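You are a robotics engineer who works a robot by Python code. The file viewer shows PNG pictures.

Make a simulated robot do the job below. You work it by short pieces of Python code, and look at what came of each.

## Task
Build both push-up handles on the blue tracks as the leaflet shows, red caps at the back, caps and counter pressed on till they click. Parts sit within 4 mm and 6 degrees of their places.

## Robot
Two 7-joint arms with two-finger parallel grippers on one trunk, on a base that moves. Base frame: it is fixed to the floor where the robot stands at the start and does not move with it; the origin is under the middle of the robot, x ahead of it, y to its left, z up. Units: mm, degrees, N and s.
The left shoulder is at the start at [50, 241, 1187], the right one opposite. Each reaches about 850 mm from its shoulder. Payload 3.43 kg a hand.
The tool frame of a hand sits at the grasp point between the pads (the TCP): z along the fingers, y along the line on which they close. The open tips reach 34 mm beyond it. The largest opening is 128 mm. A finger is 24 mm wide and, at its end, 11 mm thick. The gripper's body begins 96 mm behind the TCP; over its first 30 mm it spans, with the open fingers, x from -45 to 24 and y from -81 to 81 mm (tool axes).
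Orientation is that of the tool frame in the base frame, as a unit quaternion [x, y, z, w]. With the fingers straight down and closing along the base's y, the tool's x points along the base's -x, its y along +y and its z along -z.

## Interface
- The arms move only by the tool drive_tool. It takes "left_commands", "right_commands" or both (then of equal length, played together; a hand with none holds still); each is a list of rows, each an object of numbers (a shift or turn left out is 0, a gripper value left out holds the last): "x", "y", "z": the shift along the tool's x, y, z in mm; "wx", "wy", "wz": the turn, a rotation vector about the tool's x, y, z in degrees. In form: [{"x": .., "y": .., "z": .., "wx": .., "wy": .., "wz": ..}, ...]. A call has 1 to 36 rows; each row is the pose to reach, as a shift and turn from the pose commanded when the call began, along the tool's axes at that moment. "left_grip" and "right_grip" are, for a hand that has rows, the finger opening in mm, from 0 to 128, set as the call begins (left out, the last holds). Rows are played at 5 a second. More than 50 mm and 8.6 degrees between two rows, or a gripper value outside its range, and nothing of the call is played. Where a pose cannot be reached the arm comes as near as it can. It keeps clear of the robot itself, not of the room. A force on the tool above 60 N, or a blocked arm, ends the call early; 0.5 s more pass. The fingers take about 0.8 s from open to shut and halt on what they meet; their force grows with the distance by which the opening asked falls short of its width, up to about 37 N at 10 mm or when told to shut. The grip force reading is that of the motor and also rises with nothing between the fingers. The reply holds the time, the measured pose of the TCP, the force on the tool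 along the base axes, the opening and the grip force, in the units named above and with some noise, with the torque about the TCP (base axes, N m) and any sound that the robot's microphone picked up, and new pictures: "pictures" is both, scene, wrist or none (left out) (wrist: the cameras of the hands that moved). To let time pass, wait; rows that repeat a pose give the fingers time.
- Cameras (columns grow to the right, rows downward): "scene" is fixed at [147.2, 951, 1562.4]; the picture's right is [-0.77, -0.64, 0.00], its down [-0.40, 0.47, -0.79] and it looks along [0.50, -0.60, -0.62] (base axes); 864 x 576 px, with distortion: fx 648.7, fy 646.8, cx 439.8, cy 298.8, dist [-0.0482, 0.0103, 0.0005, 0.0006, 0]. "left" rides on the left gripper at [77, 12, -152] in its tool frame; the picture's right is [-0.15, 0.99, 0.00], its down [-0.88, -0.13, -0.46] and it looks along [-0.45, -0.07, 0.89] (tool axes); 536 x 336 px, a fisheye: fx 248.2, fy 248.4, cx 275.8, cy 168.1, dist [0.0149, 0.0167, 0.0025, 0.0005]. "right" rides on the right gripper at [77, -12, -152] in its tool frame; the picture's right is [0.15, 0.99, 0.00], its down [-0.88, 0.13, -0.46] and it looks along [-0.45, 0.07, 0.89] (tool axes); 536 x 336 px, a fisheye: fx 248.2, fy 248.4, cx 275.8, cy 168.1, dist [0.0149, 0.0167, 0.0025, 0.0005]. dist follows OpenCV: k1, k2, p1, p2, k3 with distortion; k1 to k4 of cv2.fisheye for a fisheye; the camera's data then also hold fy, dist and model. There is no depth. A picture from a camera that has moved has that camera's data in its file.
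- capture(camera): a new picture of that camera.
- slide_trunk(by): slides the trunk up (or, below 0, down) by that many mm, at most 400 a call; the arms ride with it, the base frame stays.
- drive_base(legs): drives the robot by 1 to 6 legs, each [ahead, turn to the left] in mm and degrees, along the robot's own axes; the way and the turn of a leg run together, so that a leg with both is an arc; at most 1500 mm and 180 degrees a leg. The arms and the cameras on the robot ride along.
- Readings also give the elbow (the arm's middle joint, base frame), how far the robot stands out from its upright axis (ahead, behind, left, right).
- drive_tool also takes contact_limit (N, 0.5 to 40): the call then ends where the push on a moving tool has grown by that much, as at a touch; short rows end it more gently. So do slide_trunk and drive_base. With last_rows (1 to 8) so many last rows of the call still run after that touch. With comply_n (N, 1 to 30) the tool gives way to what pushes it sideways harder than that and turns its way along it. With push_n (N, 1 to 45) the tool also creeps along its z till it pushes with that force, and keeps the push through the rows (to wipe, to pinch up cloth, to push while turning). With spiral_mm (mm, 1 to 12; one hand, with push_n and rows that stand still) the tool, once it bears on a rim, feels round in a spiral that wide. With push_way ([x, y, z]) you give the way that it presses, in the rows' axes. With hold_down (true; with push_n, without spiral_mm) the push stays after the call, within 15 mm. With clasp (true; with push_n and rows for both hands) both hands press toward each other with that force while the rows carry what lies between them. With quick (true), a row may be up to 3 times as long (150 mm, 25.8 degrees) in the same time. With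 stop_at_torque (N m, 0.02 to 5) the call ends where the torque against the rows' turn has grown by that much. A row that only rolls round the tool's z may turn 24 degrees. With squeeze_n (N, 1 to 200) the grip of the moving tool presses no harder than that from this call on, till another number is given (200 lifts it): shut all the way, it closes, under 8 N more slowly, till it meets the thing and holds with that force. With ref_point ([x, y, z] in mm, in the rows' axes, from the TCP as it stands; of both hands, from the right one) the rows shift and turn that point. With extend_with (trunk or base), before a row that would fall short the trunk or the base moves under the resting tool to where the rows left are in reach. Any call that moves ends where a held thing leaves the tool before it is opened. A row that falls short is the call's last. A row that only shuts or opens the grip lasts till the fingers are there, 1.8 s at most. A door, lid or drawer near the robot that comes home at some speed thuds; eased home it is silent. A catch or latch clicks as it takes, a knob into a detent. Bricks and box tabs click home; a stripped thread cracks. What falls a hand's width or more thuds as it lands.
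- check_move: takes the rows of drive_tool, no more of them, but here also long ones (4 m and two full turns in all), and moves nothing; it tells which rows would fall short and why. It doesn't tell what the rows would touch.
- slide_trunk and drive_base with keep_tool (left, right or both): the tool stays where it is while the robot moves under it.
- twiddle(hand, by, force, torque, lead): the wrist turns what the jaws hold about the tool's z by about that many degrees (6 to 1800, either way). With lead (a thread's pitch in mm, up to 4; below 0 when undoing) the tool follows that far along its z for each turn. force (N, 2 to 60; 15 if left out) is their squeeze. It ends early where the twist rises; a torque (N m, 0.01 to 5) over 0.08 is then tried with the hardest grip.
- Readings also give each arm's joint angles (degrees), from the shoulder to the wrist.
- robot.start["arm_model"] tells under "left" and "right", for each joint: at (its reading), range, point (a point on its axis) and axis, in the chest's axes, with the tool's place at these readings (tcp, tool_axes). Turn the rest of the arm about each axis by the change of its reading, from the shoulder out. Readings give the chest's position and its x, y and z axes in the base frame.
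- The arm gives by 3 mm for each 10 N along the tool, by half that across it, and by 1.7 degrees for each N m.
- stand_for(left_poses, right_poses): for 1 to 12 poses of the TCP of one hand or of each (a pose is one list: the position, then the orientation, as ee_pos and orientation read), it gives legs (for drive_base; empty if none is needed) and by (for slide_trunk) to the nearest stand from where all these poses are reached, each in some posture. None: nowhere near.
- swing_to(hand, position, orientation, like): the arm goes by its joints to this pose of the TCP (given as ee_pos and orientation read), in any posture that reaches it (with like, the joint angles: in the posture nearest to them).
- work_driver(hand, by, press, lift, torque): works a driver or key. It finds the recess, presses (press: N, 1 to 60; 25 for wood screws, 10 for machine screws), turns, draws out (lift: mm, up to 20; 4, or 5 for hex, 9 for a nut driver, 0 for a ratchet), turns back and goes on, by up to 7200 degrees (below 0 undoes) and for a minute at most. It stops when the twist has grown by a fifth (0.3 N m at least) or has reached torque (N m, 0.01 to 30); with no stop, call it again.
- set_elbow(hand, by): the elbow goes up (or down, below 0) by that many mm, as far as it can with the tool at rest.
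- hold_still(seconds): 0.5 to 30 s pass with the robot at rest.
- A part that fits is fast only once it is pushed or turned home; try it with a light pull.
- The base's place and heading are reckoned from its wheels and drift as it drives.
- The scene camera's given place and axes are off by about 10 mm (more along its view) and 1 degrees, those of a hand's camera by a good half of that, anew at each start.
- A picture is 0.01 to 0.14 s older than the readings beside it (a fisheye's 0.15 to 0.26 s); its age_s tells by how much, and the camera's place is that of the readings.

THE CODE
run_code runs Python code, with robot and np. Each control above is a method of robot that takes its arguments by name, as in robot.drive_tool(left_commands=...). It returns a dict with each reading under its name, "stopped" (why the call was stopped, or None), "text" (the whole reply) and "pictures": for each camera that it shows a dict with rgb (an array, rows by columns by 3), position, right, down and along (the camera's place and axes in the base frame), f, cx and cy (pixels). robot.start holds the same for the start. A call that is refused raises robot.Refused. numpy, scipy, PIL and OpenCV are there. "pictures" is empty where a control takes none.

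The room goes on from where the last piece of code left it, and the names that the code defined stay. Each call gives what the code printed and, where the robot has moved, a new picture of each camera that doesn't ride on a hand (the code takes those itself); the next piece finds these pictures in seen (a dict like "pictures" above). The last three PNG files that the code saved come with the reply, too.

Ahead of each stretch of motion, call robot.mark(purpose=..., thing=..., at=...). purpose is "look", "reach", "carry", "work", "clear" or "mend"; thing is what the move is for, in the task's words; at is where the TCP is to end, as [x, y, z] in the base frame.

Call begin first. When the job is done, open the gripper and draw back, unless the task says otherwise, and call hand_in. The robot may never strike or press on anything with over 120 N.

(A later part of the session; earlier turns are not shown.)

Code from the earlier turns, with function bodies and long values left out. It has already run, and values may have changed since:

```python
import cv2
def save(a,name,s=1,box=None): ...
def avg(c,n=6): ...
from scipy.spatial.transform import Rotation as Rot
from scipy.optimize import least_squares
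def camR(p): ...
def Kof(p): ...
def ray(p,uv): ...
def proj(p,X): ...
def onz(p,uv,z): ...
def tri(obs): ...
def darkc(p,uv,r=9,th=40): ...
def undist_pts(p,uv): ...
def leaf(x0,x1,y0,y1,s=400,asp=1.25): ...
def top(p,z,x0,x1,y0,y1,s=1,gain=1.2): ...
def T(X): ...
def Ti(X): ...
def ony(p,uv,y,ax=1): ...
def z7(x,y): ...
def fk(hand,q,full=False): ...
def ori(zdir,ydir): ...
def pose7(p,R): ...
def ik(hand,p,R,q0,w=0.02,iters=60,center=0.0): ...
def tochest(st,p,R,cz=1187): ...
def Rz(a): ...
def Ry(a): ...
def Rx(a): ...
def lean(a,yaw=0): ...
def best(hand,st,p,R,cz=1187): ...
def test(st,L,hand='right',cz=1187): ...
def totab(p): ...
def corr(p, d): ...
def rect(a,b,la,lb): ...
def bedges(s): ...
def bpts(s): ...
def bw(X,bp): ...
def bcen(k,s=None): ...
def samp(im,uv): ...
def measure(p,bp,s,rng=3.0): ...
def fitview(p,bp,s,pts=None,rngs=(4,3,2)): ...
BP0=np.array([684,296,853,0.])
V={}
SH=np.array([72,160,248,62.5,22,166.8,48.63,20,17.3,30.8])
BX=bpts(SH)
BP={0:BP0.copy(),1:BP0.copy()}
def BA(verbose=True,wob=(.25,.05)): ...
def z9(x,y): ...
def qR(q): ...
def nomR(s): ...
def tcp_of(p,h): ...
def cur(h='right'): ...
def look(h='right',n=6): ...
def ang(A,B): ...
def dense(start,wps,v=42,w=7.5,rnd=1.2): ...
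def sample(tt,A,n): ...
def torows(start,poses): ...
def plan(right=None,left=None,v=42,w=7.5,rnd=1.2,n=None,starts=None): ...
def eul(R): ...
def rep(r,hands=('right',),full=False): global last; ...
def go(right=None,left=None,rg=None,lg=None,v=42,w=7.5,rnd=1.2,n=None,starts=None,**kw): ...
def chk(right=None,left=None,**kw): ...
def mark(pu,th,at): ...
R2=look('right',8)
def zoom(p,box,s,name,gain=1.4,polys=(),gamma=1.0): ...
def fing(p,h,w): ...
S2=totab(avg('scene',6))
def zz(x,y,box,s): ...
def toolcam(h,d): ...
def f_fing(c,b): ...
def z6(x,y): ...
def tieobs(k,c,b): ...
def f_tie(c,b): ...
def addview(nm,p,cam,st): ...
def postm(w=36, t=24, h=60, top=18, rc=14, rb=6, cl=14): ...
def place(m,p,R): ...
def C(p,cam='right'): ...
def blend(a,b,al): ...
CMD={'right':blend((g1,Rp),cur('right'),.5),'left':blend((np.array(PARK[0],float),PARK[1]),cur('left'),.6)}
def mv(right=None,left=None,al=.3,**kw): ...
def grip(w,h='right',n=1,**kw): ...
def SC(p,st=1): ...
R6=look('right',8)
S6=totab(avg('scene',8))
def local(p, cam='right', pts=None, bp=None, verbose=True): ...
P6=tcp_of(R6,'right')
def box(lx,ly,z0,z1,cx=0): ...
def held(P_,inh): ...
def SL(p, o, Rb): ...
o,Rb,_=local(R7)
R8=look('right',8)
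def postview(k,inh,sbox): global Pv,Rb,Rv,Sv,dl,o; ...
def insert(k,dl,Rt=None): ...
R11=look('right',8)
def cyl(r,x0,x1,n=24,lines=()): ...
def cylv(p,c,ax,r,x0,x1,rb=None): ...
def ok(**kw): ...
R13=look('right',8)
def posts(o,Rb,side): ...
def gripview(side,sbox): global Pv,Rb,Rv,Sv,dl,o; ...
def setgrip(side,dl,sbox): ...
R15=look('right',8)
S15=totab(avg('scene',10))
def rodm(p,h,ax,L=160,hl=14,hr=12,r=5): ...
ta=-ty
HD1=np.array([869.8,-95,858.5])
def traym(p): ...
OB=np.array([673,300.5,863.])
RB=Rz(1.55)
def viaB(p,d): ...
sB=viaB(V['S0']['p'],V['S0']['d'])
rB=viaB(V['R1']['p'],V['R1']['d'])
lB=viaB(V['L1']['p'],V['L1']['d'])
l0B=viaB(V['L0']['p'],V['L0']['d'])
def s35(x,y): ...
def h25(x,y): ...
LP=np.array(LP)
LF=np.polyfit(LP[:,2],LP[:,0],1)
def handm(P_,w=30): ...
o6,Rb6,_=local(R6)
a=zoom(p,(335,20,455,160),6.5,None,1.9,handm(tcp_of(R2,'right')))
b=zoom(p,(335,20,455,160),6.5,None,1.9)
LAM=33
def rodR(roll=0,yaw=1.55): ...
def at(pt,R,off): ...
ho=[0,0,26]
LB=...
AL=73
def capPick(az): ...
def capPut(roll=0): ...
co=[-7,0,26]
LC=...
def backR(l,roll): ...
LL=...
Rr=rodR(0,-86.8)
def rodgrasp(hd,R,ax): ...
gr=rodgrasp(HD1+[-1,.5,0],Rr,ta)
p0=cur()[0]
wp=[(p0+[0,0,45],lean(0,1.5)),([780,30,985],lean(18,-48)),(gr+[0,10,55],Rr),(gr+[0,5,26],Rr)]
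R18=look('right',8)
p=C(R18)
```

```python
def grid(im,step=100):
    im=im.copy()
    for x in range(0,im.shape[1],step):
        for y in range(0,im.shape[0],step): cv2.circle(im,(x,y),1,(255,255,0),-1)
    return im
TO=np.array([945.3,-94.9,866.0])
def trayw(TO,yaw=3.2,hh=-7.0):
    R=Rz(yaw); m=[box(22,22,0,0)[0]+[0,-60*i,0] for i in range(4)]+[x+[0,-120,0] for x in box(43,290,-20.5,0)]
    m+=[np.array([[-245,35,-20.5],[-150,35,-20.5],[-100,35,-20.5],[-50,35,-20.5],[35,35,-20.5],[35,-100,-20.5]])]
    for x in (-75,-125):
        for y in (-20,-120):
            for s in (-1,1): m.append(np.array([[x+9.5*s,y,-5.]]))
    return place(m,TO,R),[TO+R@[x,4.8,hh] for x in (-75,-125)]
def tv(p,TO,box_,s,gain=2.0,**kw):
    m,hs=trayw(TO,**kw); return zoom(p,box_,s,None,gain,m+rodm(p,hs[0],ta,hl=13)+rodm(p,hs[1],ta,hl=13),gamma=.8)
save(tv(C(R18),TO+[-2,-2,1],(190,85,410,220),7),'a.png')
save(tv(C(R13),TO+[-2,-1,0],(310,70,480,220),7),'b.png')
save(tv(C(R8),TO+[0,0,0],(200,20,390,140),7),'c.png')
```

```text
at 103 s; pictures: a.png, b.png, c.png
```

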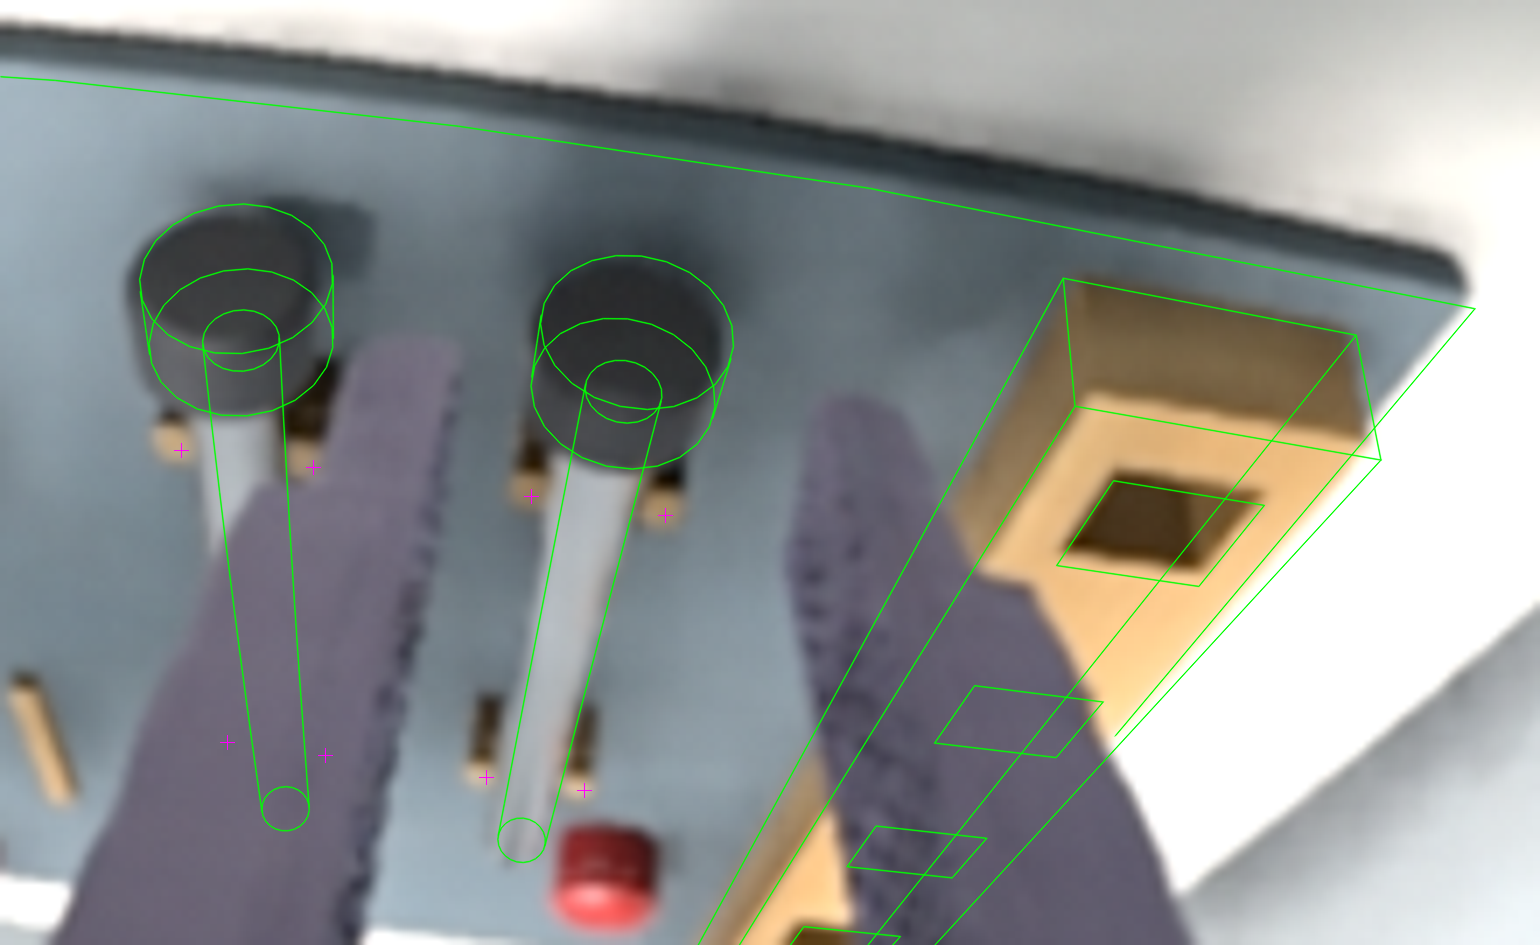

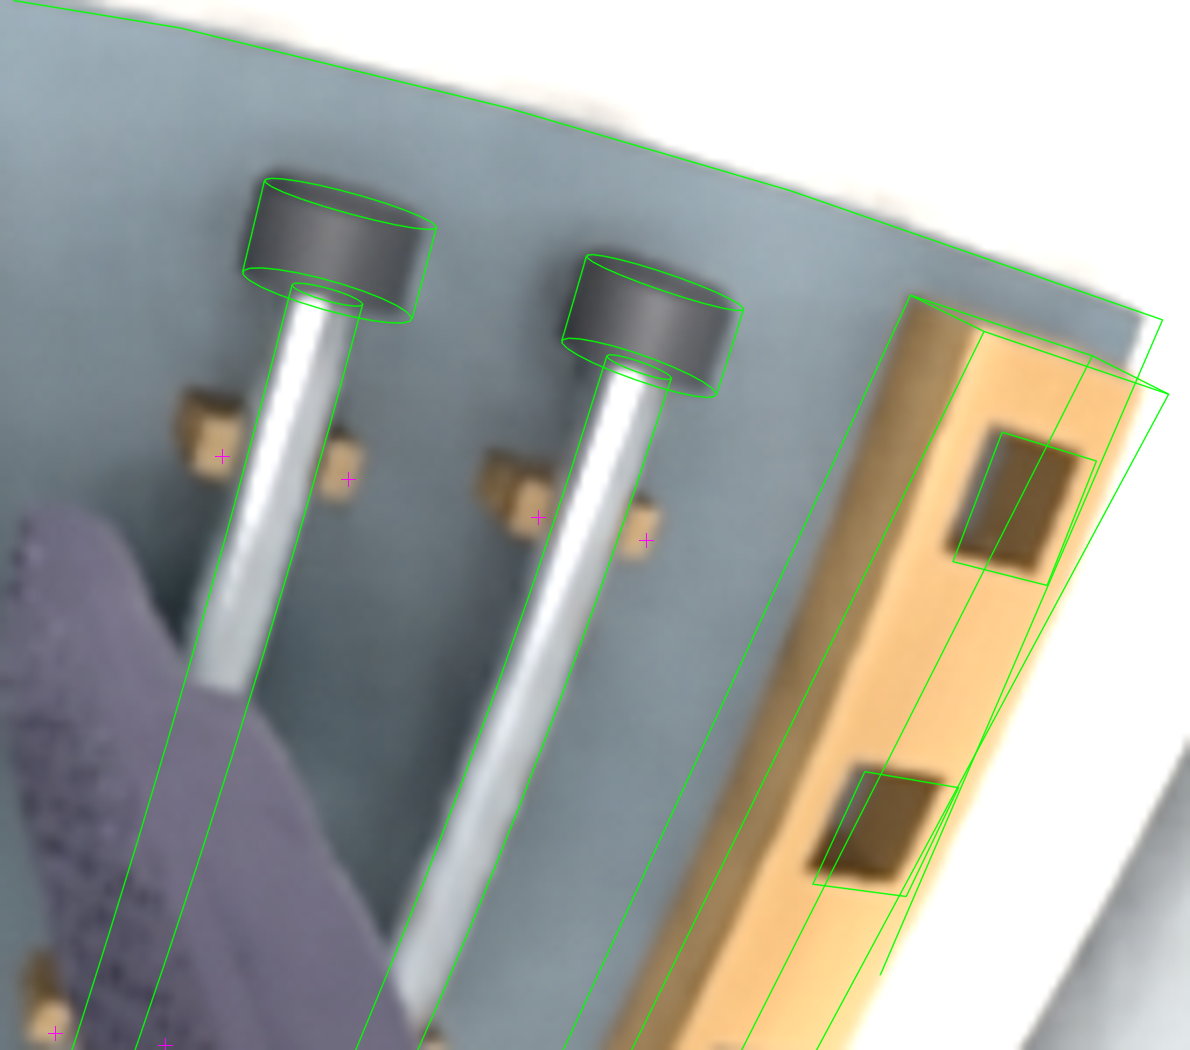

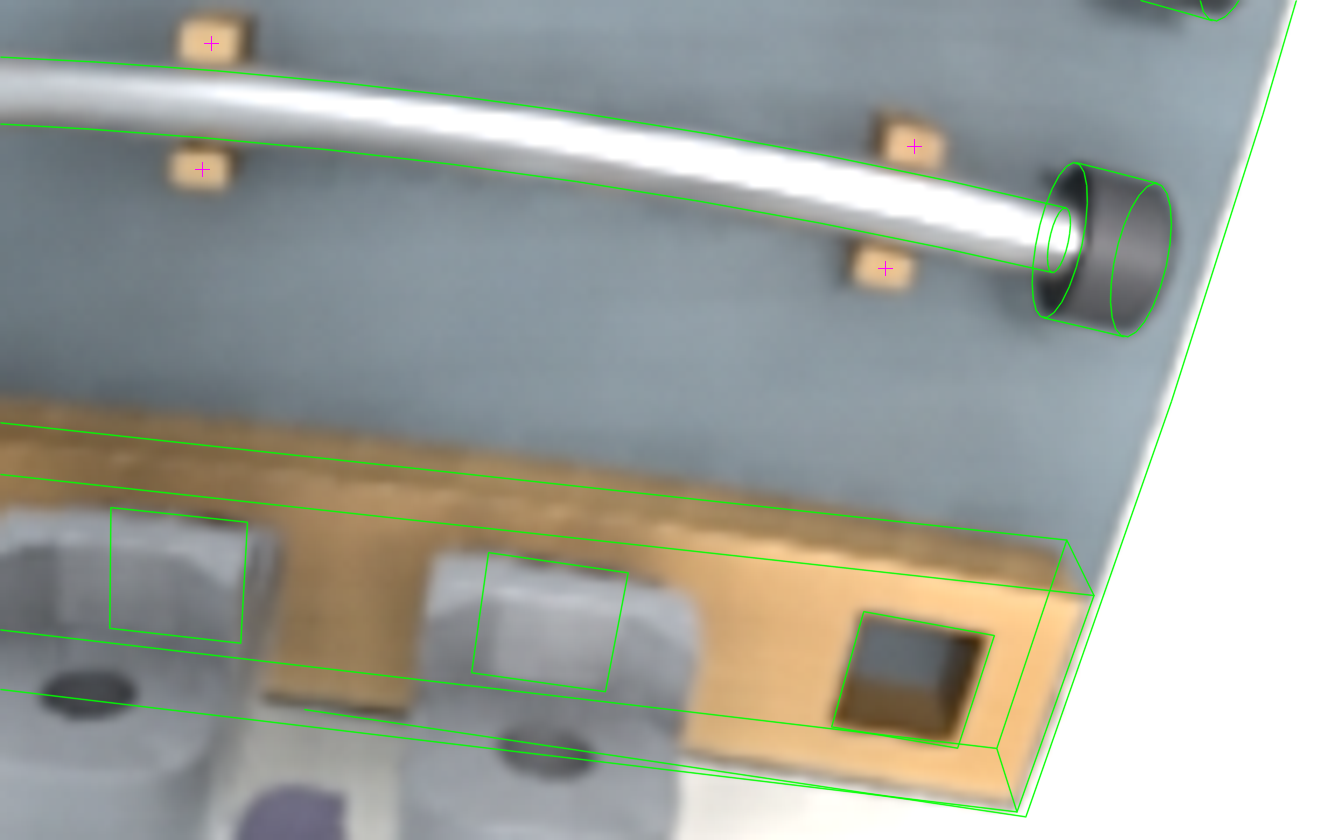

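```python
def pk(d,b,s): return {k:zz(v[0],v[1],b,s) for k,v in d.items()}
TV={'R18':(C(R18),pk(dict(hA=(529,487),hB=(664,508),hC=(481,774),hD=(579,787),hE=(171,443),sFL=(1117,468),sBL=(1268,492),sBR=(1203,571),sFR=(1059,550),rFL=(1085,392),rBL=(1367,442),bFL=(1078,273),tBL=(1470,287)),(190,85),7)),
'R13':(C(R13),pk(dict(hA=(533,508),hB=(637,532),hE=(217,447),hF=(342,471),sFL=(993,425),sBL=(1085,453),sBR=(1035,574),sFR=(943,552),rFL=(973,325),rBL=(1143,385),bFL=(912,294),tBL=(1145,312)),(310,70),7)),
'R8':(C(R8),pk(dict(hA=(914,147),hB=(884,269),hC=(210,43),hD=(200,170),sFL=(990,636),sBL=(955,742),sBR=(833,723),sFR=(865,613),rFL=(1085,597),rBL=(1012,802)),(200,20),7)),
'R2':(C(R2),pk(dict(hA=(1233,51),hB=(1220,153),hC=(686,14),hD=(686,113)),(70,20),6)),
'R11':(C(R11),pk(dict(hB=(229,319),hA=(228,393),hF=(228,512),hE=(229,581),sFL=(117,81),sFR=(196,89),rFL=(70,112)),(110,105),5.5)),
'R15':(C(R15),pk(dict(hC=(911,161),hD=(986,183)),(220,80),5)),
'S':(SL(S15,np.array([669,297.5,862.9]),Rz(1.54)),pk(dict(hA=(352,773),hB=(268,757),hC=(503,539),hD=(423,526),hE=(577,811),hF=(490,798)),(370,160),9))}
keys=sorted({k for v in TV.values() for k in v[1]})
X0=np.array([tri([(p,d[k]) for p,d in TV.values() if k in d])[0] for k in keys])
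def res(x):
    X=x[:3*len(keys)].reshape(-1,3); W=x[3*len(keys):].reshape(-1,6); o=[(W/[2,2,1,.15,.15,.15]).ravel()]
    for (p,d),w in zip(TV.values(),W):
        q=corr(p,np.r_[0,0,0,w[3:]]); q['position']=q['position']-w[:3]
        o.append(((proj(q,X[[keys.index(k) for k in d]])-np.array(list(d.values())))/.35).ravel())
    return np.concatenate(o)
so=least_squares(res,np.r_[X0.ravel(),np.zeros(6*len(TV))]); X=so.x[:3*len(keys)].reshape(-1,3); W=so.x[3*len(keys):].reshape(-1,6)
TP=dict(zip(keys,X)); print(np.std(so.fun))
for k in keys: print(k,TP[k])
for n,w in zip(TV,W): print(n,w)
def adj(n):
    w=W[list(TV).index(n)]; q=corr(TV[n][0],np.r_[0,0,0,w[3:]]); q['position']=q['position']-w[:3]; return q
# head centre from its outline's middle
hc,e=tri([(adj('R18'),zz(623,364,(190,85),7)),(adj('R13'),zz(646,323,(310,70),7)),(adj('R8'),zz(1106,250,(200,20),7))]); print('head',hc,e,hc+W[0,:3])
print(tcp_of(R18,'right')[0])
```

```text
0.5000503865172762
bFL [922.57 -71.22 846.24]
hA [ 860.55 -119.09  861.13]
hB [ 879.38 -118.2   861.34]
hC [ 865.88 -219.07  861.3 ]
hD [ 884.83 -218.39  860.99]
hE [ 810.63 -121.57  861.98]
hF [ 829.78 -120.71  861.43]
rBL [961.68 -69.64 864.69]
rFL [921.96 -71.54 864.78]
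sBL [953.73 -83.33 865.33]
sBR [ 954.97 -104.7   865.06]
sFL [932.07 -84.57 865.7 ]
sFR [ 933.14 -105.95  865.45]
tBL [975.59 -58.41 843.88]
R18 [-0.98  1.17  1.32  0.08  0.08 -0.  ]
R13 [-1.51 -0.57 -0.57  0.    0.07  0.03]
R8 [ 1.47 -0.44  0.18  0.07  0.    0.  ]
R2 [1.29 0.17 0.97 0.06 0.01 0.07]
R11 [ 1.12 -2.3  -1.53 -0.08 -0.16 -0.07]
R15 [-1.56  2.09 -0.41 -0.06  0.03  0.04]
S [ 0.17 -0.11  0.04  0.    0.04  0.01]
head [867.46 -87.65 861.68] [array([-0.4,  0.1]), array([ 0.1, -0.4]), array([-0.3,  0.2])] [866.48 -86.48 862.99]
[866.47 -63.39 908.89]
at 103 s; pictures: none, as the robot has not moved
```

```python
def rodgrasp(hd,R,ax): return hd-9*ax+[0,0,-6]-34*R[:,2]
hd=np.array([867.1,-93,862.6]); gr=rodgrasp(hd,Rr,ta)
r=mv(right=[(CMD['right'][0]+(gr-tcp_of(R18,'right')[0]),Rr)],v=8,contact_limit=5)
assert not r['stopped']
R19=look('right',8)
r=grip(0)
R20=look('right',8); P20=tcp_of(R20,'right')
rin=(Rr.T@(hd-gr),Rr.T@ta); print(rin)
def rodh(P_): return P_[0]+P_[1]@rin[0],P_[1]@rin[1]
save(np.hstack([zoom(C(R19),(235,110,325,240),6,None,2,gamma=.8),zoom(C(R20),(235,110,325,240),6,None,2,gamma=.8),zoom(C(R20),(235,110,325,240),6,None,2,rodm(C(R20),*rodh(P20),hl=13),gamma=.8)]),'a.png')
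```

```text
> right joints allow a turn about the tool's z of: [210.0, -140.0]
right t 104.5 p [866.35 -65.83 885.52] ypr [-86.72  33.12  -0.02] F [ 0.01  0.63 -0.1 ] M [-0.01 -0.01 -0.01] w 40.2 0.2 q [  83.   60.  -98.   92. -113.  104.  -35.] cz 1181.7
   off [ 0.19 -0.55  0.32] 0.14 None
  > right joints allow a turn about the tool's z of: [210.0, -140.0]
right t 105.2 p [866.24 -65.75 885.42] ypr [-86.69  33.11  -0.02] F [ 1.19 -0.53 -0.8 ] M [ 0.01 -0.01  0.03] w 23.0 37.5 q [  83.   60.  -98.   92. -113.  104.  -35.] cz 1181.7
(array([-10.82,   0.  ,  33.87]), array([-0.84, -0.  ,  0.54]))
at 105 s; pictures: scene, a.png
```

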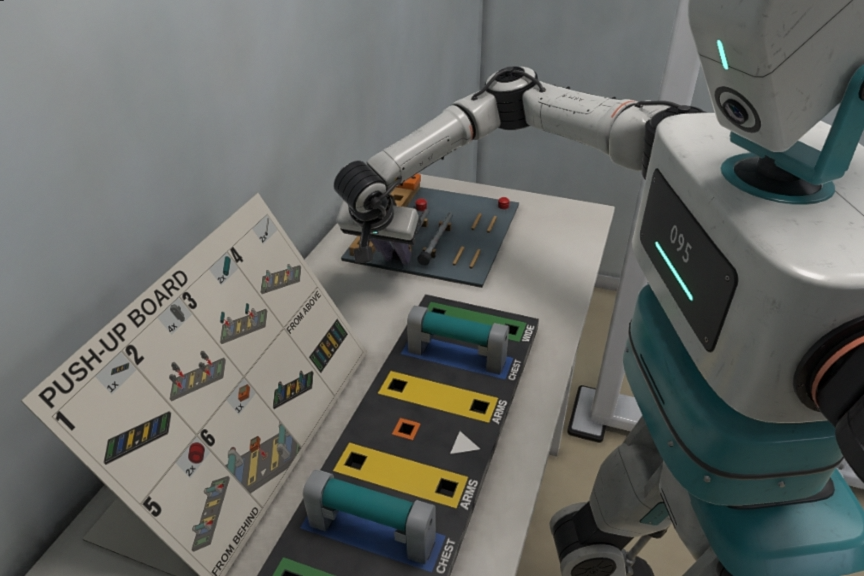

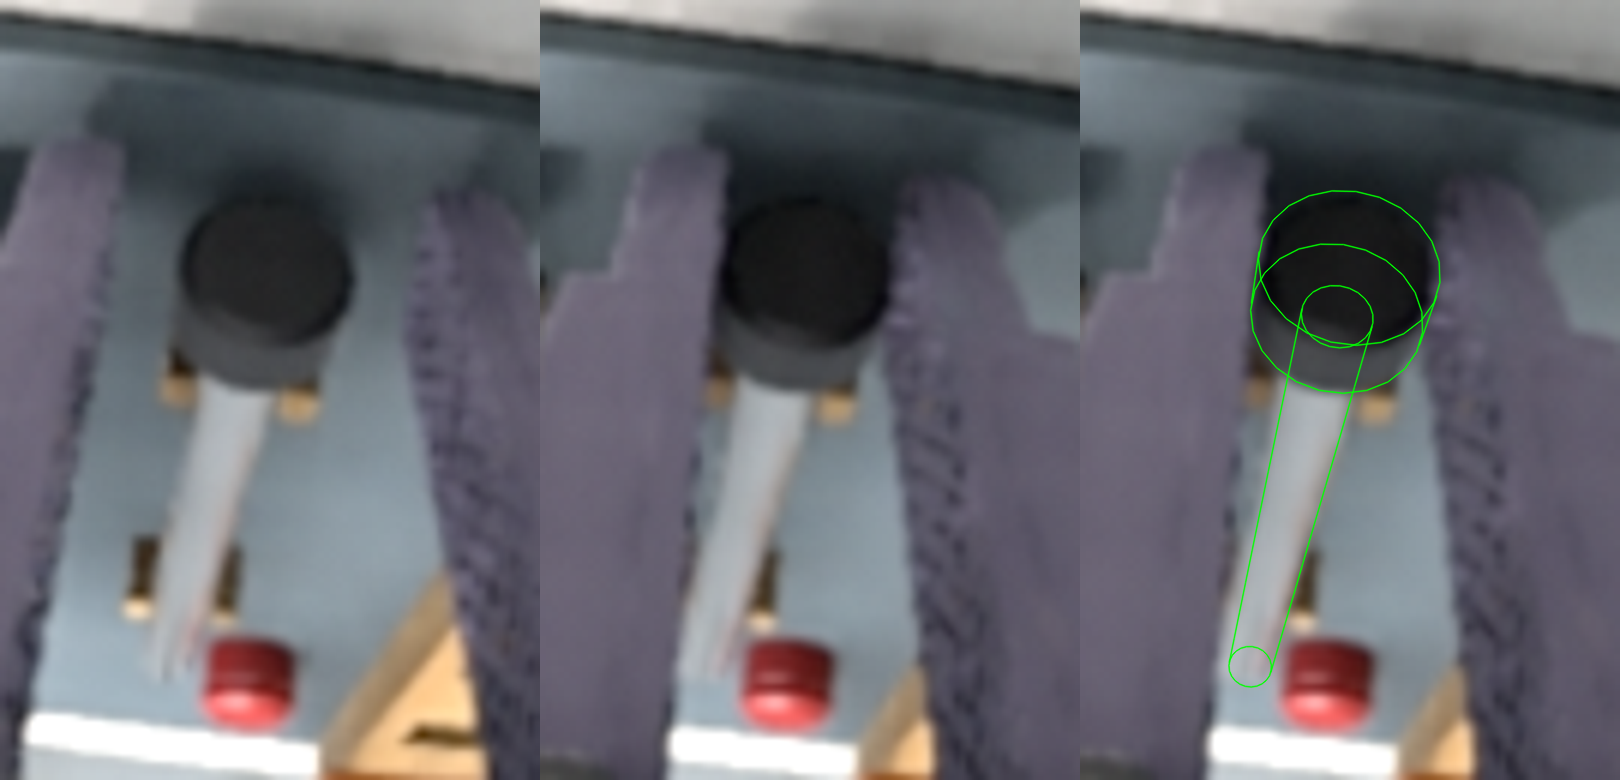

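```python
stA=(273.2,177.7,25.4); stB=(45,-52,65)
def bore(side,a=-73.5,o=OB,R=RB,h=57): return o+R@[a,160*side,h]
RsR=rodR(-15); hs=bore(-1,-73.5-160-14); ps=hs-RsR@rin[0]; print(ps)
pc,Rc=tochest(stB,ps+[10,0,55],RsR); pA=Rz(stA[2])@pc+[stA[0],stA[1],1187]; RA=Rz(stA[2])@Rc; print(pA,eul(RA))
c=CMD['right']
wp=[(c[0]+[0,0,40],c[1]),([790,-20,985],rodR(-6,-64)),(pA,RA)]
ok(right=wp,v=28,w=6)
mark('carry','first rod to the front of the right handle',ps)
r=mv(right=wp,v=28,w=6)
R21=look('right',8); P21=tcp_of(R21,'right'); S21=totab(avg('scene',8))
save(np.hstack([zoom(C(R21),(235,110,325,240),6,None,1.5,gamma=.8),zoom(C(R21),(235,110,325,240),6,None,1.5,rodm(C(R21),*rodh(P21),hl=13),gamma=.8)]),'a.png')
zoom(C(R21),(0,0,536,336),2.5,'b.png',1.3)
```

```text
[402.25 138.94 941.75]
[677.89  90.73 996.75] [-28.51  31.74 -17.72]
every row is in reach
  > right joints allow a turn about the tool's z of: [210.0, -140.0]
right t 108.3 p [676.15  91.98 995.76] ypr [-28.67  31.49 -17.63] F [ 0.57  0.12 -0.9 ] M [0.08 0.01 0.02] w 22.7 36.8 q [ 119.   32. -118.  130.  -80.  101.  -31.] cz 1182.7
   off [-1.73  1.25 -0.99] 0.29 None
at 108 s; pictures: scene, a.png, b.png
```

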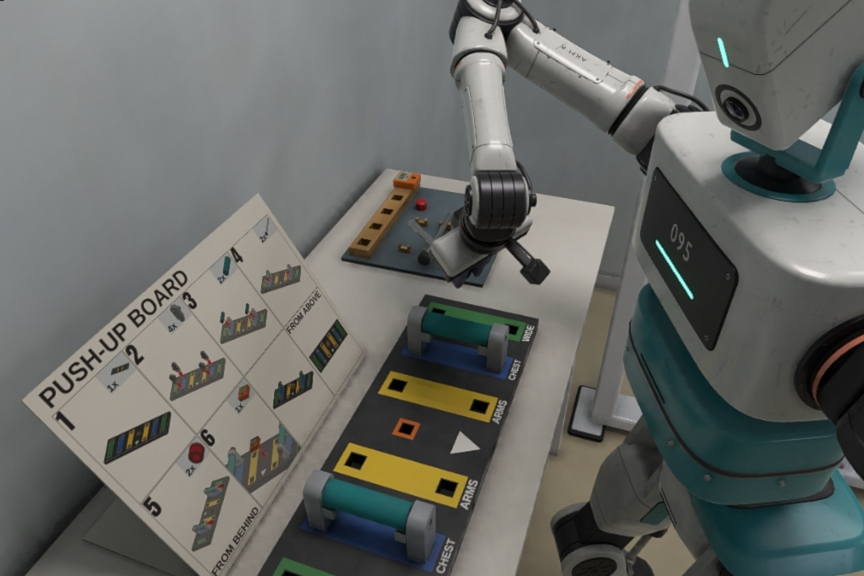

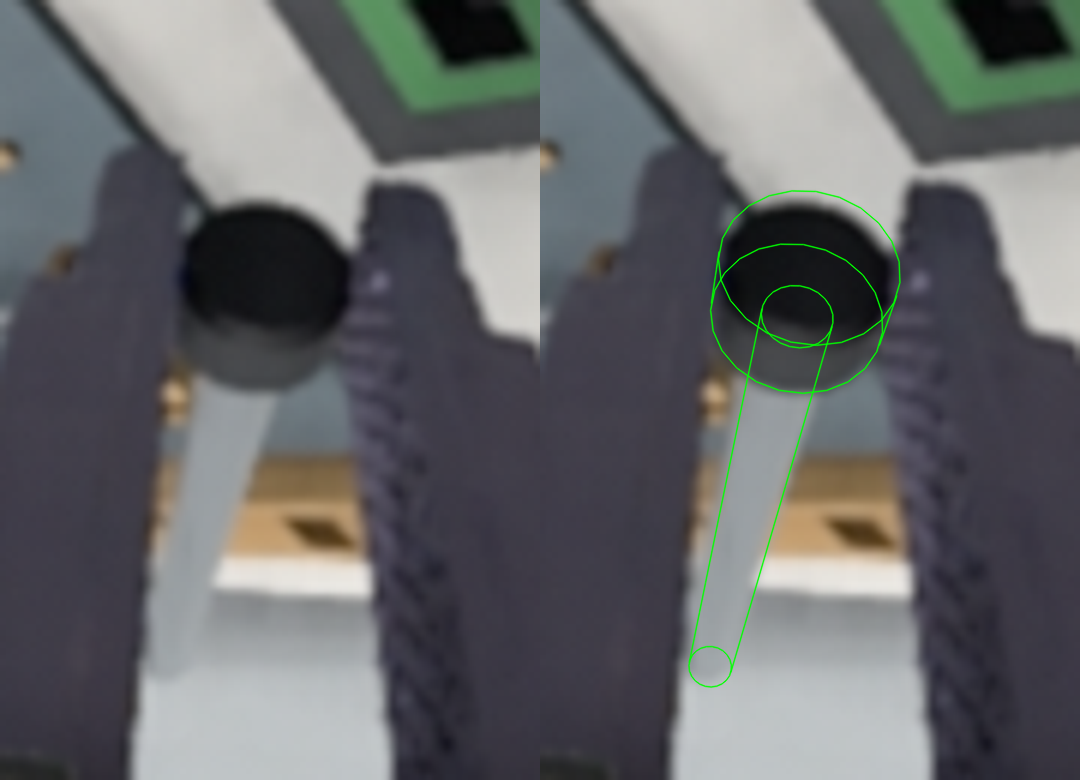

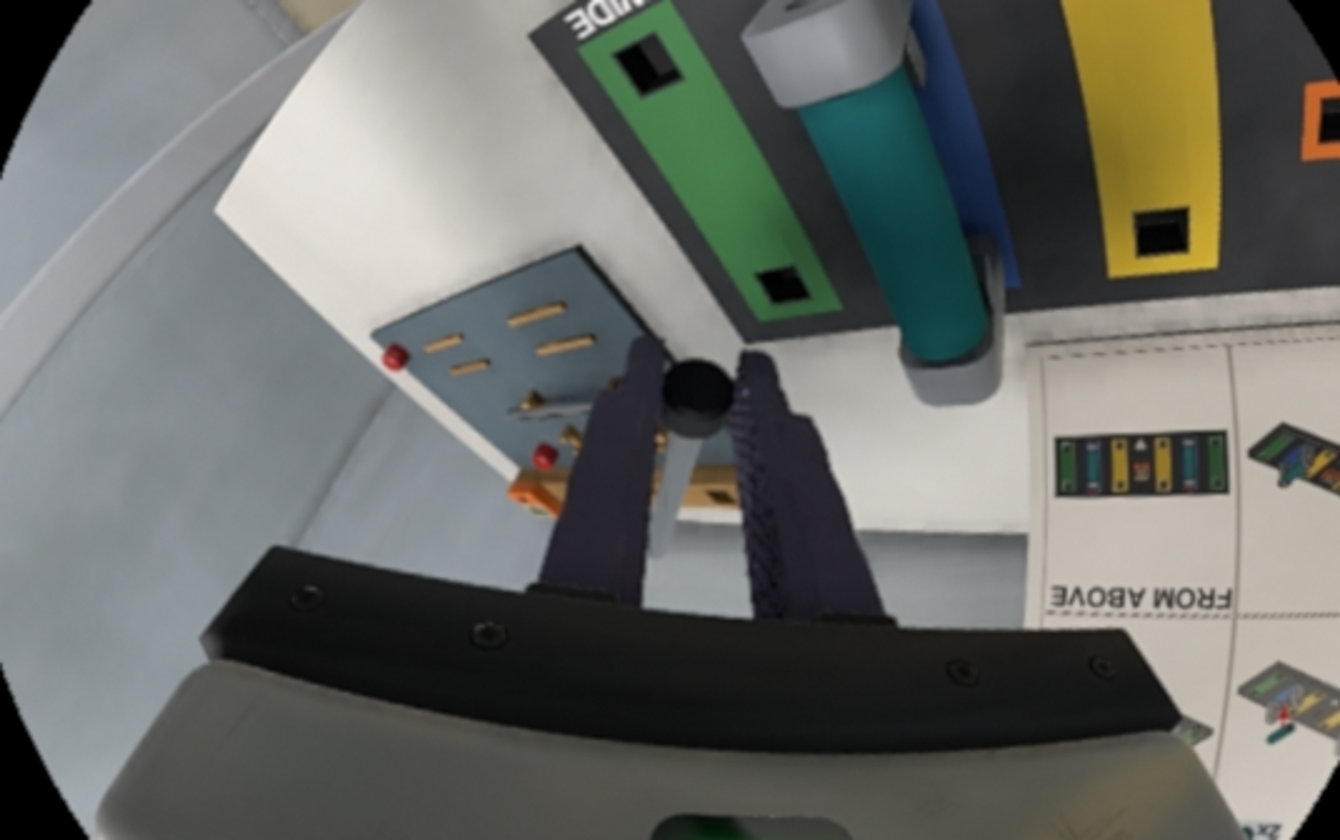

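```python
rel={h:(cur(h),CMD[h]) for h in CMD}
r=rep(robot.drive_base(legs=[[-330,39.6]]),['right','left'])
print(r['robot x, y, heading'],T(r['chest position']))
CMD={h:cur(h) for h in CMD}
R22=look('right',8); P22=tcp_of(R22,'right')
zoom(C(R22),(0,0,536,336),2.8,'b.png',1.3,[bw(e,BP[1]) for e in bedges(SH)])
```

```text
right t 110.8 p [413.94 143.92 997.35] ypr [ 12.12  32.07 -17.71] F [ 0.15 -0.48 -0.6 ] M [-0.01  0.07  0.01] w 22.7 37.2 q [ 119.   32. -118.  130.  -81.  101.  -31.] cz 1183.9
left t 110.8 p [-227.59  493.6   999.26] ypr [65.14 29.95  0.33] F [-0.19  0.07  0.  ] M [ 0.02 -0.05 -0.03] w 127.9 0.1 q [106. 109. -98. 125.  81. -70.  17.] cz 1183.9
[64.1, -32.7, 85.7] [  49.71  -49.85 1183.9 ]
at 111 s; pictures: scene, b.png
```

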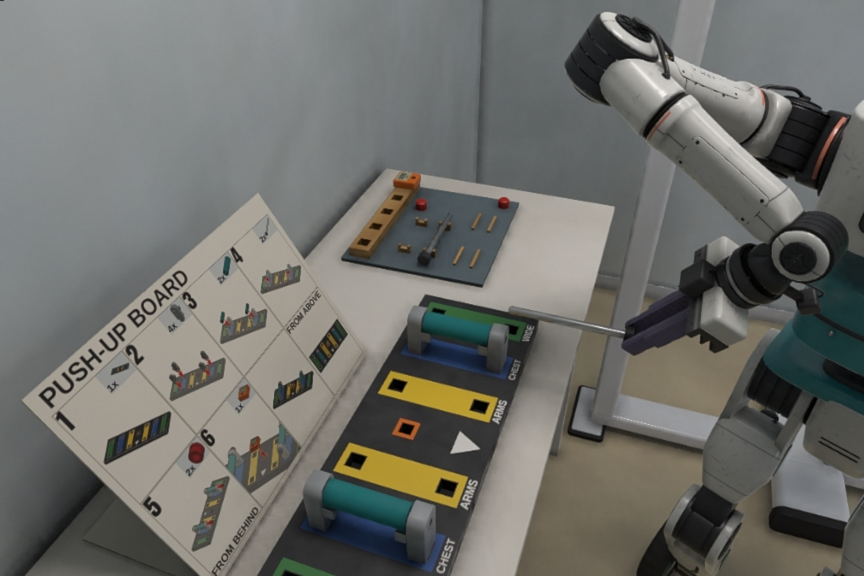

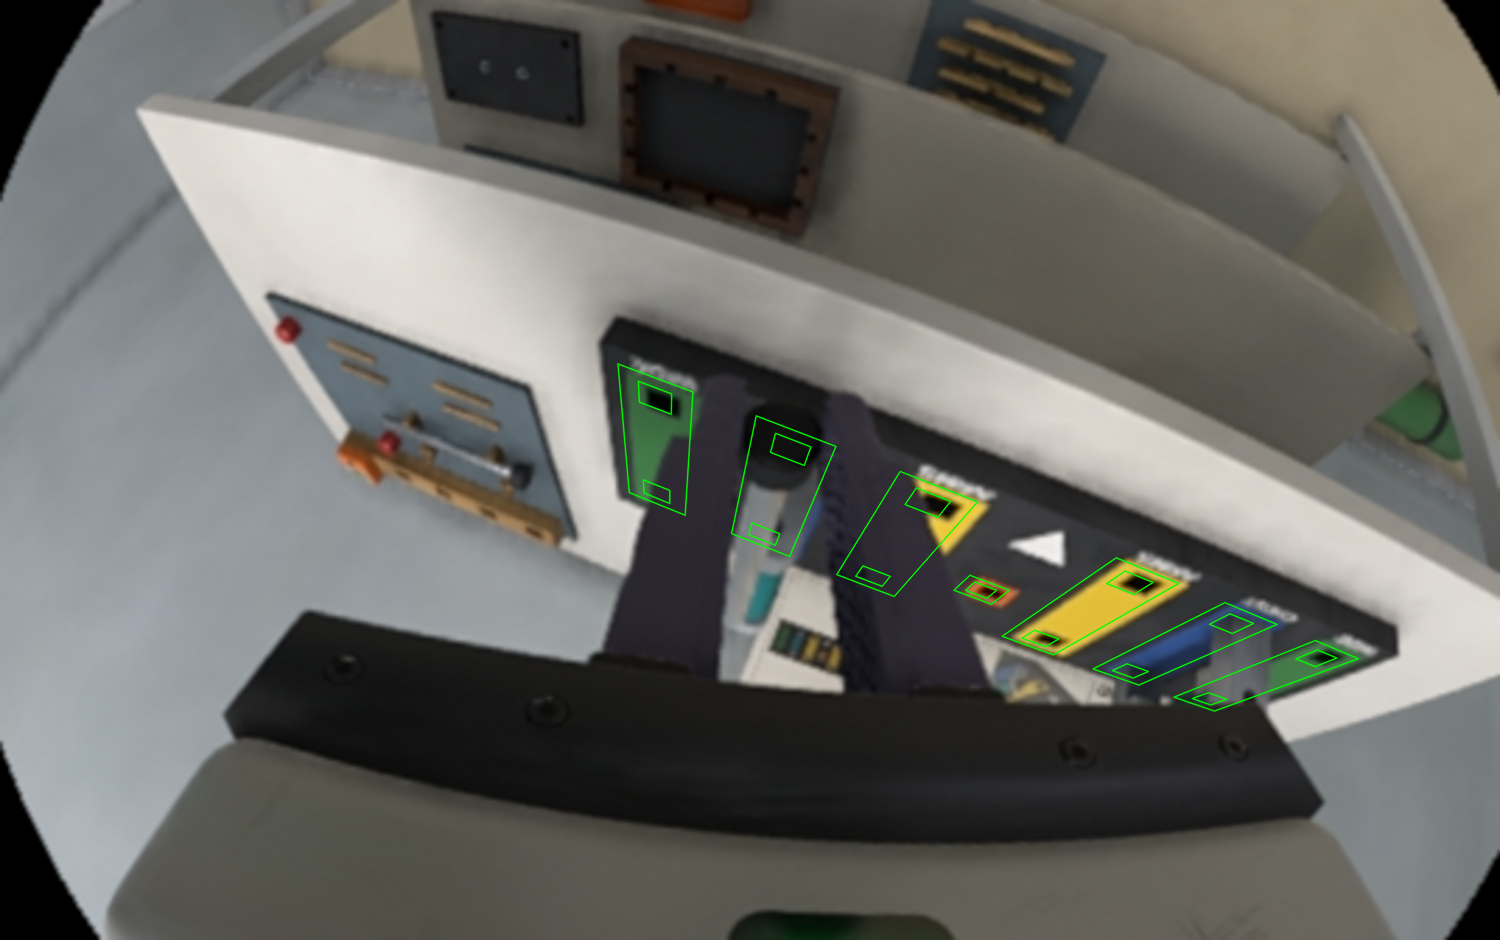

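```python
def local2(p,bp,cam='right',verbose=True,rngs=(6,4,3,2,2),zs=1.0):
    pc=C(p,cam); x=np.r_[bp,0,0]; piv=pc['position']
    def tilt(x):
        Rt_=Rot.from_rotvec(np.radians([x[4],x[5],0])).as_matrix(); q=dict(pc)
        for a in ['right','down','along']: q[a]=Rt_.T@pc[a]
        return q,Rt_
    for rg in rngs:
        idx,M,n=measure(tilt(x)[0],x[:4],SH,rg)
        def res(x):
            e=((proj(tilt(x)[0],bw(BX[idx],x[:4]))-M)*n).sum(1)/.3
            return np.r_[e/(1+e*e)**.3,x[4:]/.2,(x[2]-863)/zs,(x[3]-bp[3])/1.]
        so=least_squares(res,x); x=so.x
    Rt_=tilt(x)[1]; o=piv+Rt_@(x[:3]-piv); Rb=Rt_@Rz(x[3])
    if verbose: print('board',x,'+-',np.sqrt(np.diag(np.linalg.inv(so.jac.T@so.jac))),len(idx),'%.2f'%(np.median(abs(so.fun))*.3))
    return o,Rb,x[:4]
o,Rb,bp2=local2(R22,np.array([673,304,863,1.5]))
S22=totab(avg('scene',8))
def circ(c,R,r): 
    a=np.linspace(0,2*np.pi,24); return np.c_[0*a,r*np.cos(a),r*np.sin(a)]@R.T+c
def bores(o,Rb): return [circ(bore(s,-73.5,o,Rb),Rb,6) for s in (1,-1)]+[x for s in (1,-1) for x in posts(o,Rb,s)[6:7]]
p=SL(S22,o,Rb); m=rodm(p,*rodh(P22),hl=13)+bores(o,Rb)
save(np.vstack([zoom(p,(480,295,650,380),8,None,1.3,m),zoom(p,(480,295,650,380),8,None,1.3)]),'a.png')
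p=C(R22); m=rodm(p,*rodh(P22),hl=13)+bores(o,Rb)
save(np.hstack([zoom(p,(245,130,315,240),8,None,1.6,m),zoom(p,(245,130,315,240),8,None,1.6),zoom(p,(410,170,480,280),8,None,1.8,m)]),'b.png')
```

```text
board [641.97 306.67 863.64   1.31  -0.15  -0.15] +- [378.49   8.38   0.9    0.32   0.15   0.12] 36 0.10
at 111 s; pictures: a.png, b.png
```

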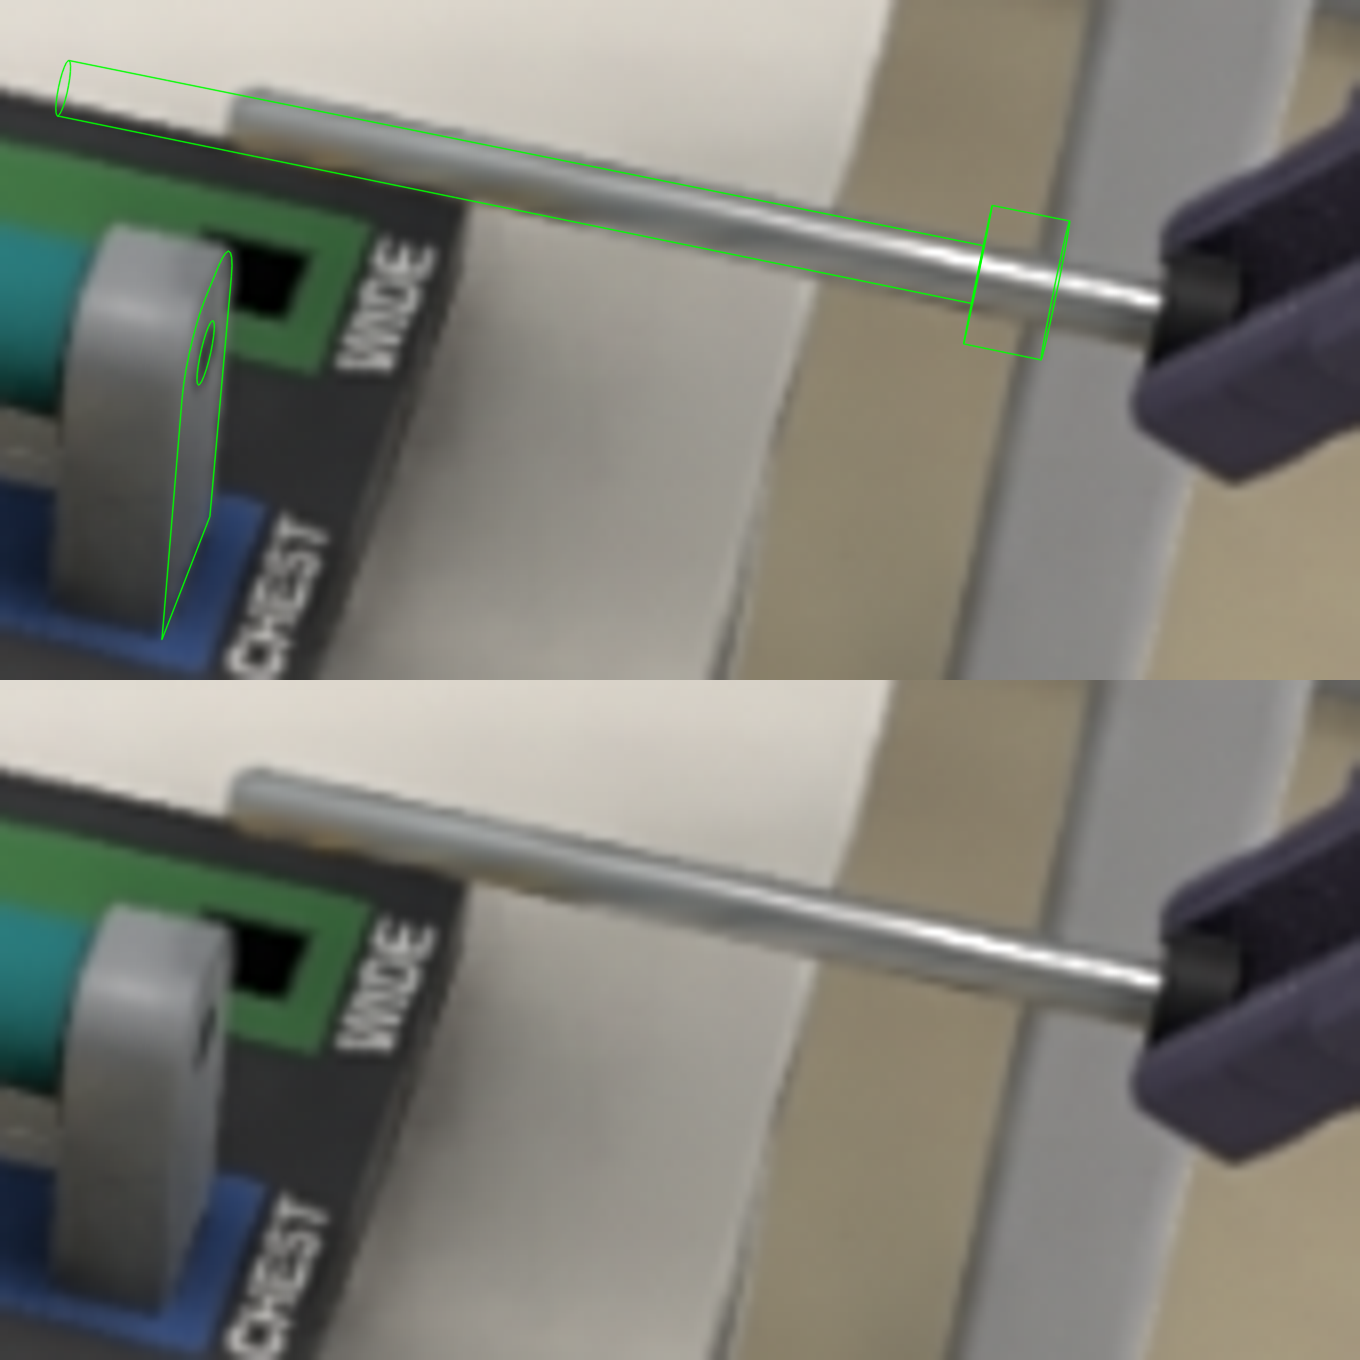

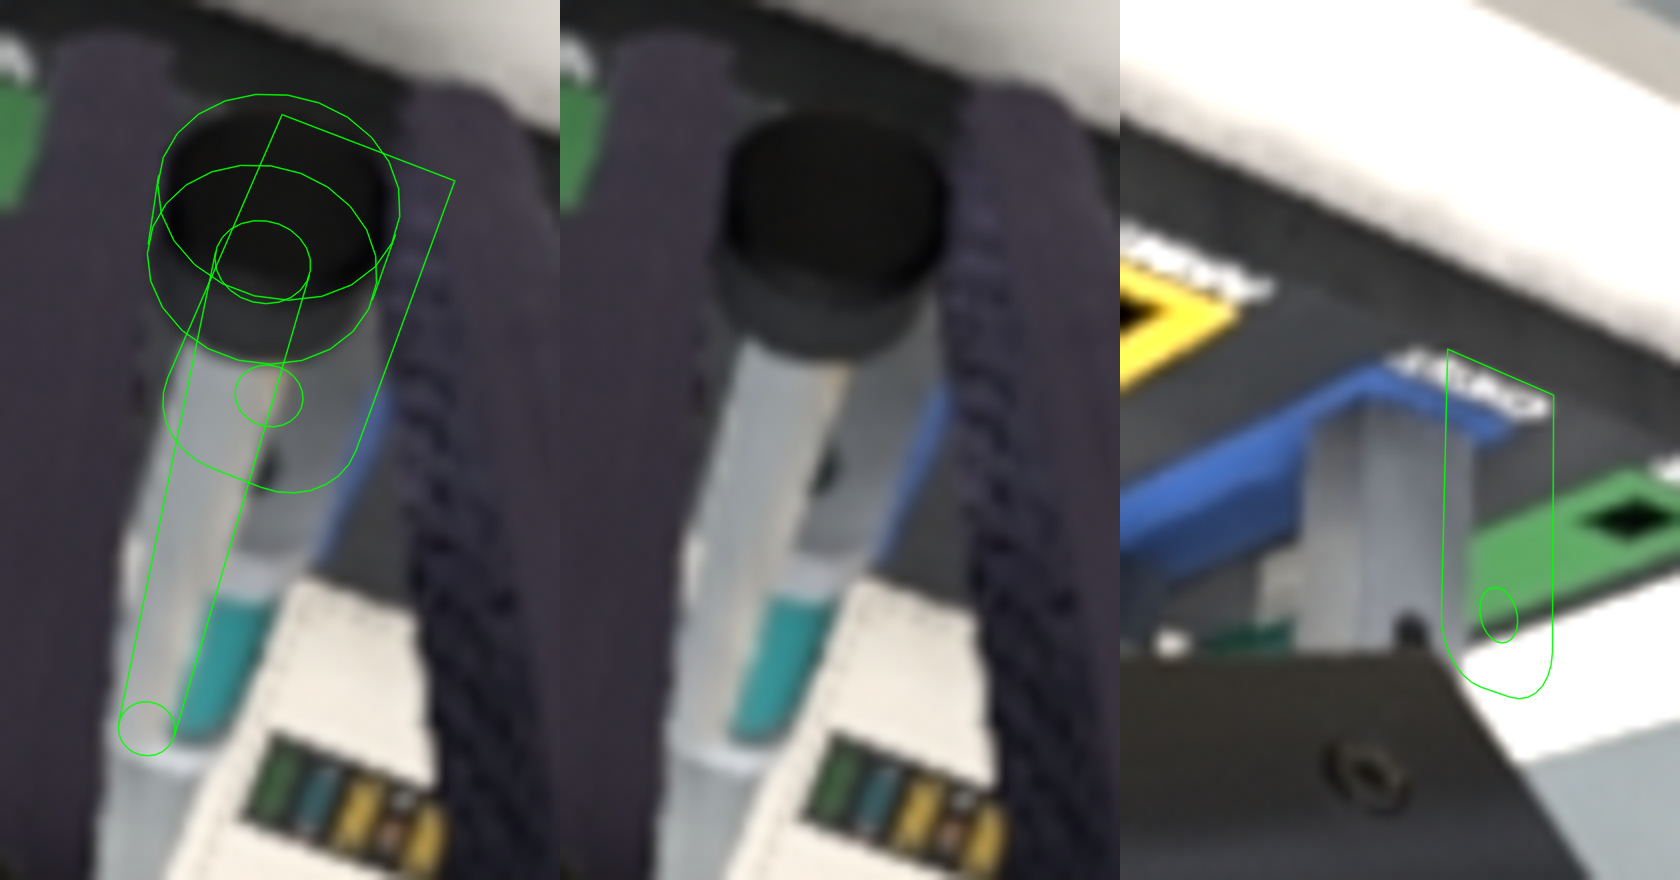

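```python
def sockc(p,k,bp):
    # middle of a socket from its dark patch, sampled on the board's plane
    g=np.arange(-17,17.1,.5) if k!='o' else np.arange(-12,12.1,.5); c=bcen(k).astype(float); c0=c.copy(); mx=p['rgb'].max(2)-p['rgb'].min(2)*.7
    for it in range(6):
        A,B_=np.meshgrid(g,g,indexing='ij'); v=samp(mx,proj(p,bw(np.stack([A,B_,0*A],-1)+c,bp)))
        lo,hi=np.percentile(v,3),np.percentile(v,85); w=np.clip(lo+(hi-lo)*.45-v,0,None); c=c+[(w*A).sum()/w.sum(),(w*B_).sum()/w.sum(),0]
    return proj(p,bw(c,bp))
def rodfit(Rh,Sh,bp,ks,shead,stip,htip=None,extra=()):
    pc=C(Rh); P_=tcp_of(Rh,'right'); piv=pc['position']; x=np.r_[bp,0,0,0,0,0,0,0]
    e1=np.array([0,1.,0]); e2=np.cross(rin[1],e1)
    def un(x):
        Rt_=Rot.from_rotvec(np.radians([x[4],x[5],0])).as_matrix(); o=piv+Rt_@(x[:3]-piv); Rb=Rt_@Rz(x[3])
        h=rin[0]+x[6]*rin[1]+x[7]*e1+x[8]*e2; t=rin[0]+(160+x[6])*rin[1]+x[9]*e1+x[10]*e2
        return o,Rb,P_[0]+P_[1]@h,P_[0]+P_[1]@t
    for rg in (4,3,2,2):
        idx,M,n=measure(pc,x[:4],SH,rg); U=np.array([sockc(pc,k,x[:4]) for k in ks]); XS=np.array([bcen(k) for k in ks])
        def res(x):
            o,Rb,h,t=un(x); e=((proj(pc,BX[idx]@Rb.T+o)-M)*n).sum(1)/.3; s=SL(Sh,o,Rb)
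            out=[e/(1+e*e)**.3,((proj(pc,XS@Rb.T+o)-U)/.4).ravel(),x[4:6]/.2,[(x[2]-863)/1.5],x[6:9]/[1,.5,.7],x[9:]/3]
            if shead is not None: out+=[(proj(s,h)-shead)/.35]
            if stip is not None: out+=[(proj(s,t)-stip)/.35]
            if htip is not None: out+=[(proj(pc,t)-htip)/.4]
            for X,uv in extra: out+=[(proj(pc,o+Rb@X)-uv)/.4]
            return np.concatenate(out)
        so=least_squares(res,x); x=so.x
    print('fit',x,'\n +-',np.sqrt(np.diag(np.linalg.inv(so.jac.T@so.jac))),len(idx),'\n',np.round(so.fun[len(idx):],1))
    return un(x)+(x[:4],)
o,Rb,h,t,bp2=rodfit(R22,S22,np.array([673.5,307.4,863.5,1.3]),['gRf','yRf','o','yLf','yLb','gLf'],zz(1155,313,(480,295),8),zz(233,112,(480,295),8),zz(139,725,(245,130),8))
def inb(X): return Rb.T@(X-o)
print('head',inb(h),'tip',inb(t))
def align(h,t,tip_to,ax,base=None):
    # the commanded pose that puts the rod's tip at tip_to with its axis along ax
    P_=cur(); a=(t-h)/np.linalg.norm(t-h); w=np.cross(a,ax); dR=Rot.from_rotvec(w/np.linalg.norm(w)*np.arcsin(np.linalg.norm(w))).as_matrix()
    pn=tip_to+dR@(P_[0]-t); c=CMD['right']; return c[0]+pn-P_[0],dR@c[1]
pn,Rn=align(h,t,bore(-1,-73.5-10,o,Rb,57.5),Rb[:,0]); print(pn,eul(Rn))
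assert abs(inb(t)[0]+80)<6
r=mv(right=[(pn+[0,0,30],Rn),(pn,Rn)],v=15)
R23=look('right',10); P23=tcp_of(R23,'right'); S23=totab(avg('scene',10))
hin=(P22[1].T@(h-P22[0]),P22[1].T@(t-P22[0]))
def rodnow(P_): h,t=[P_[0]+P_[1]@x for x in hin]; return h,(t-h)/np.linalg.norm(t-h)
def rodview(Rh,Sh,sbox,s=8):
    P_=tcp_of(Rh,'right'); p=SL(Sh,o,Rb); m=rodm(p,*rodnow(P_),hl=13)+bores(o,Rb)
    save(np.vstack([zoom(p,sbox,s,None,1.3,m),zoom(p,sbox,s,None,1.3)]),'a.png')
    p=C(Rh); m=rodm(p,*rodnow(P_),hl=13)+bores(o,Rb)
    save(np.hstack([zoom(p,(240,165,300,255),11,None,1.6,m),zoom(p,(240,165,300,255),11,None,1.6)]),'b.png')
    zoom(p,(0,0,536,336),2.5,'c.png',1.4,place(bedges(SH),o,Rb))
rodview(R23,S23,(480,310,650,395))
```

```text
fit [670.07 304.91 860.71   2.6    0.17  -0.47   1.73  -1.09   1.46  -2.66   0.1 ] 
 +- [0.62 0.56 0.86 0.13 0.1  0.12 0.6  0.45 0.63 0.46 0.55] 36 
 [-2.  -0.8 15.9  1.9 -1.8  0.  -2.5 -0.6 -0.7  1.2 -0.2  0.6  0.9 -2.4 -1.5  1.7 -2.2  2.1 -0.9  0.   1.3  2.8 -1.2  2.5 -2.6  1.5]
head [-234.68 -155.98  115.31] tip [ -74.69 -157.88  113.98]
[405.55 139.32 939.21] [ 12.86  32.54 -17.81]
  > right joints allow a turn about the tool's z of: [190.0, -140.0]
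right t 112.4 p [405.65 137.22 939.02] ypr [ 12.6   32.39 -17.63] F [ 0.65 -0.55 -1.2 ] M [-0.02  0.07 -0.03] w 22.7 37.2 q [ 111.   28. -123.  131.  -89.   97.  -24.] cz 1183.9
   off [ 0.1 -2.1 -0.2] 0.27 None
at 112 s; pictures: scene, a.png, b.png, c.png
```

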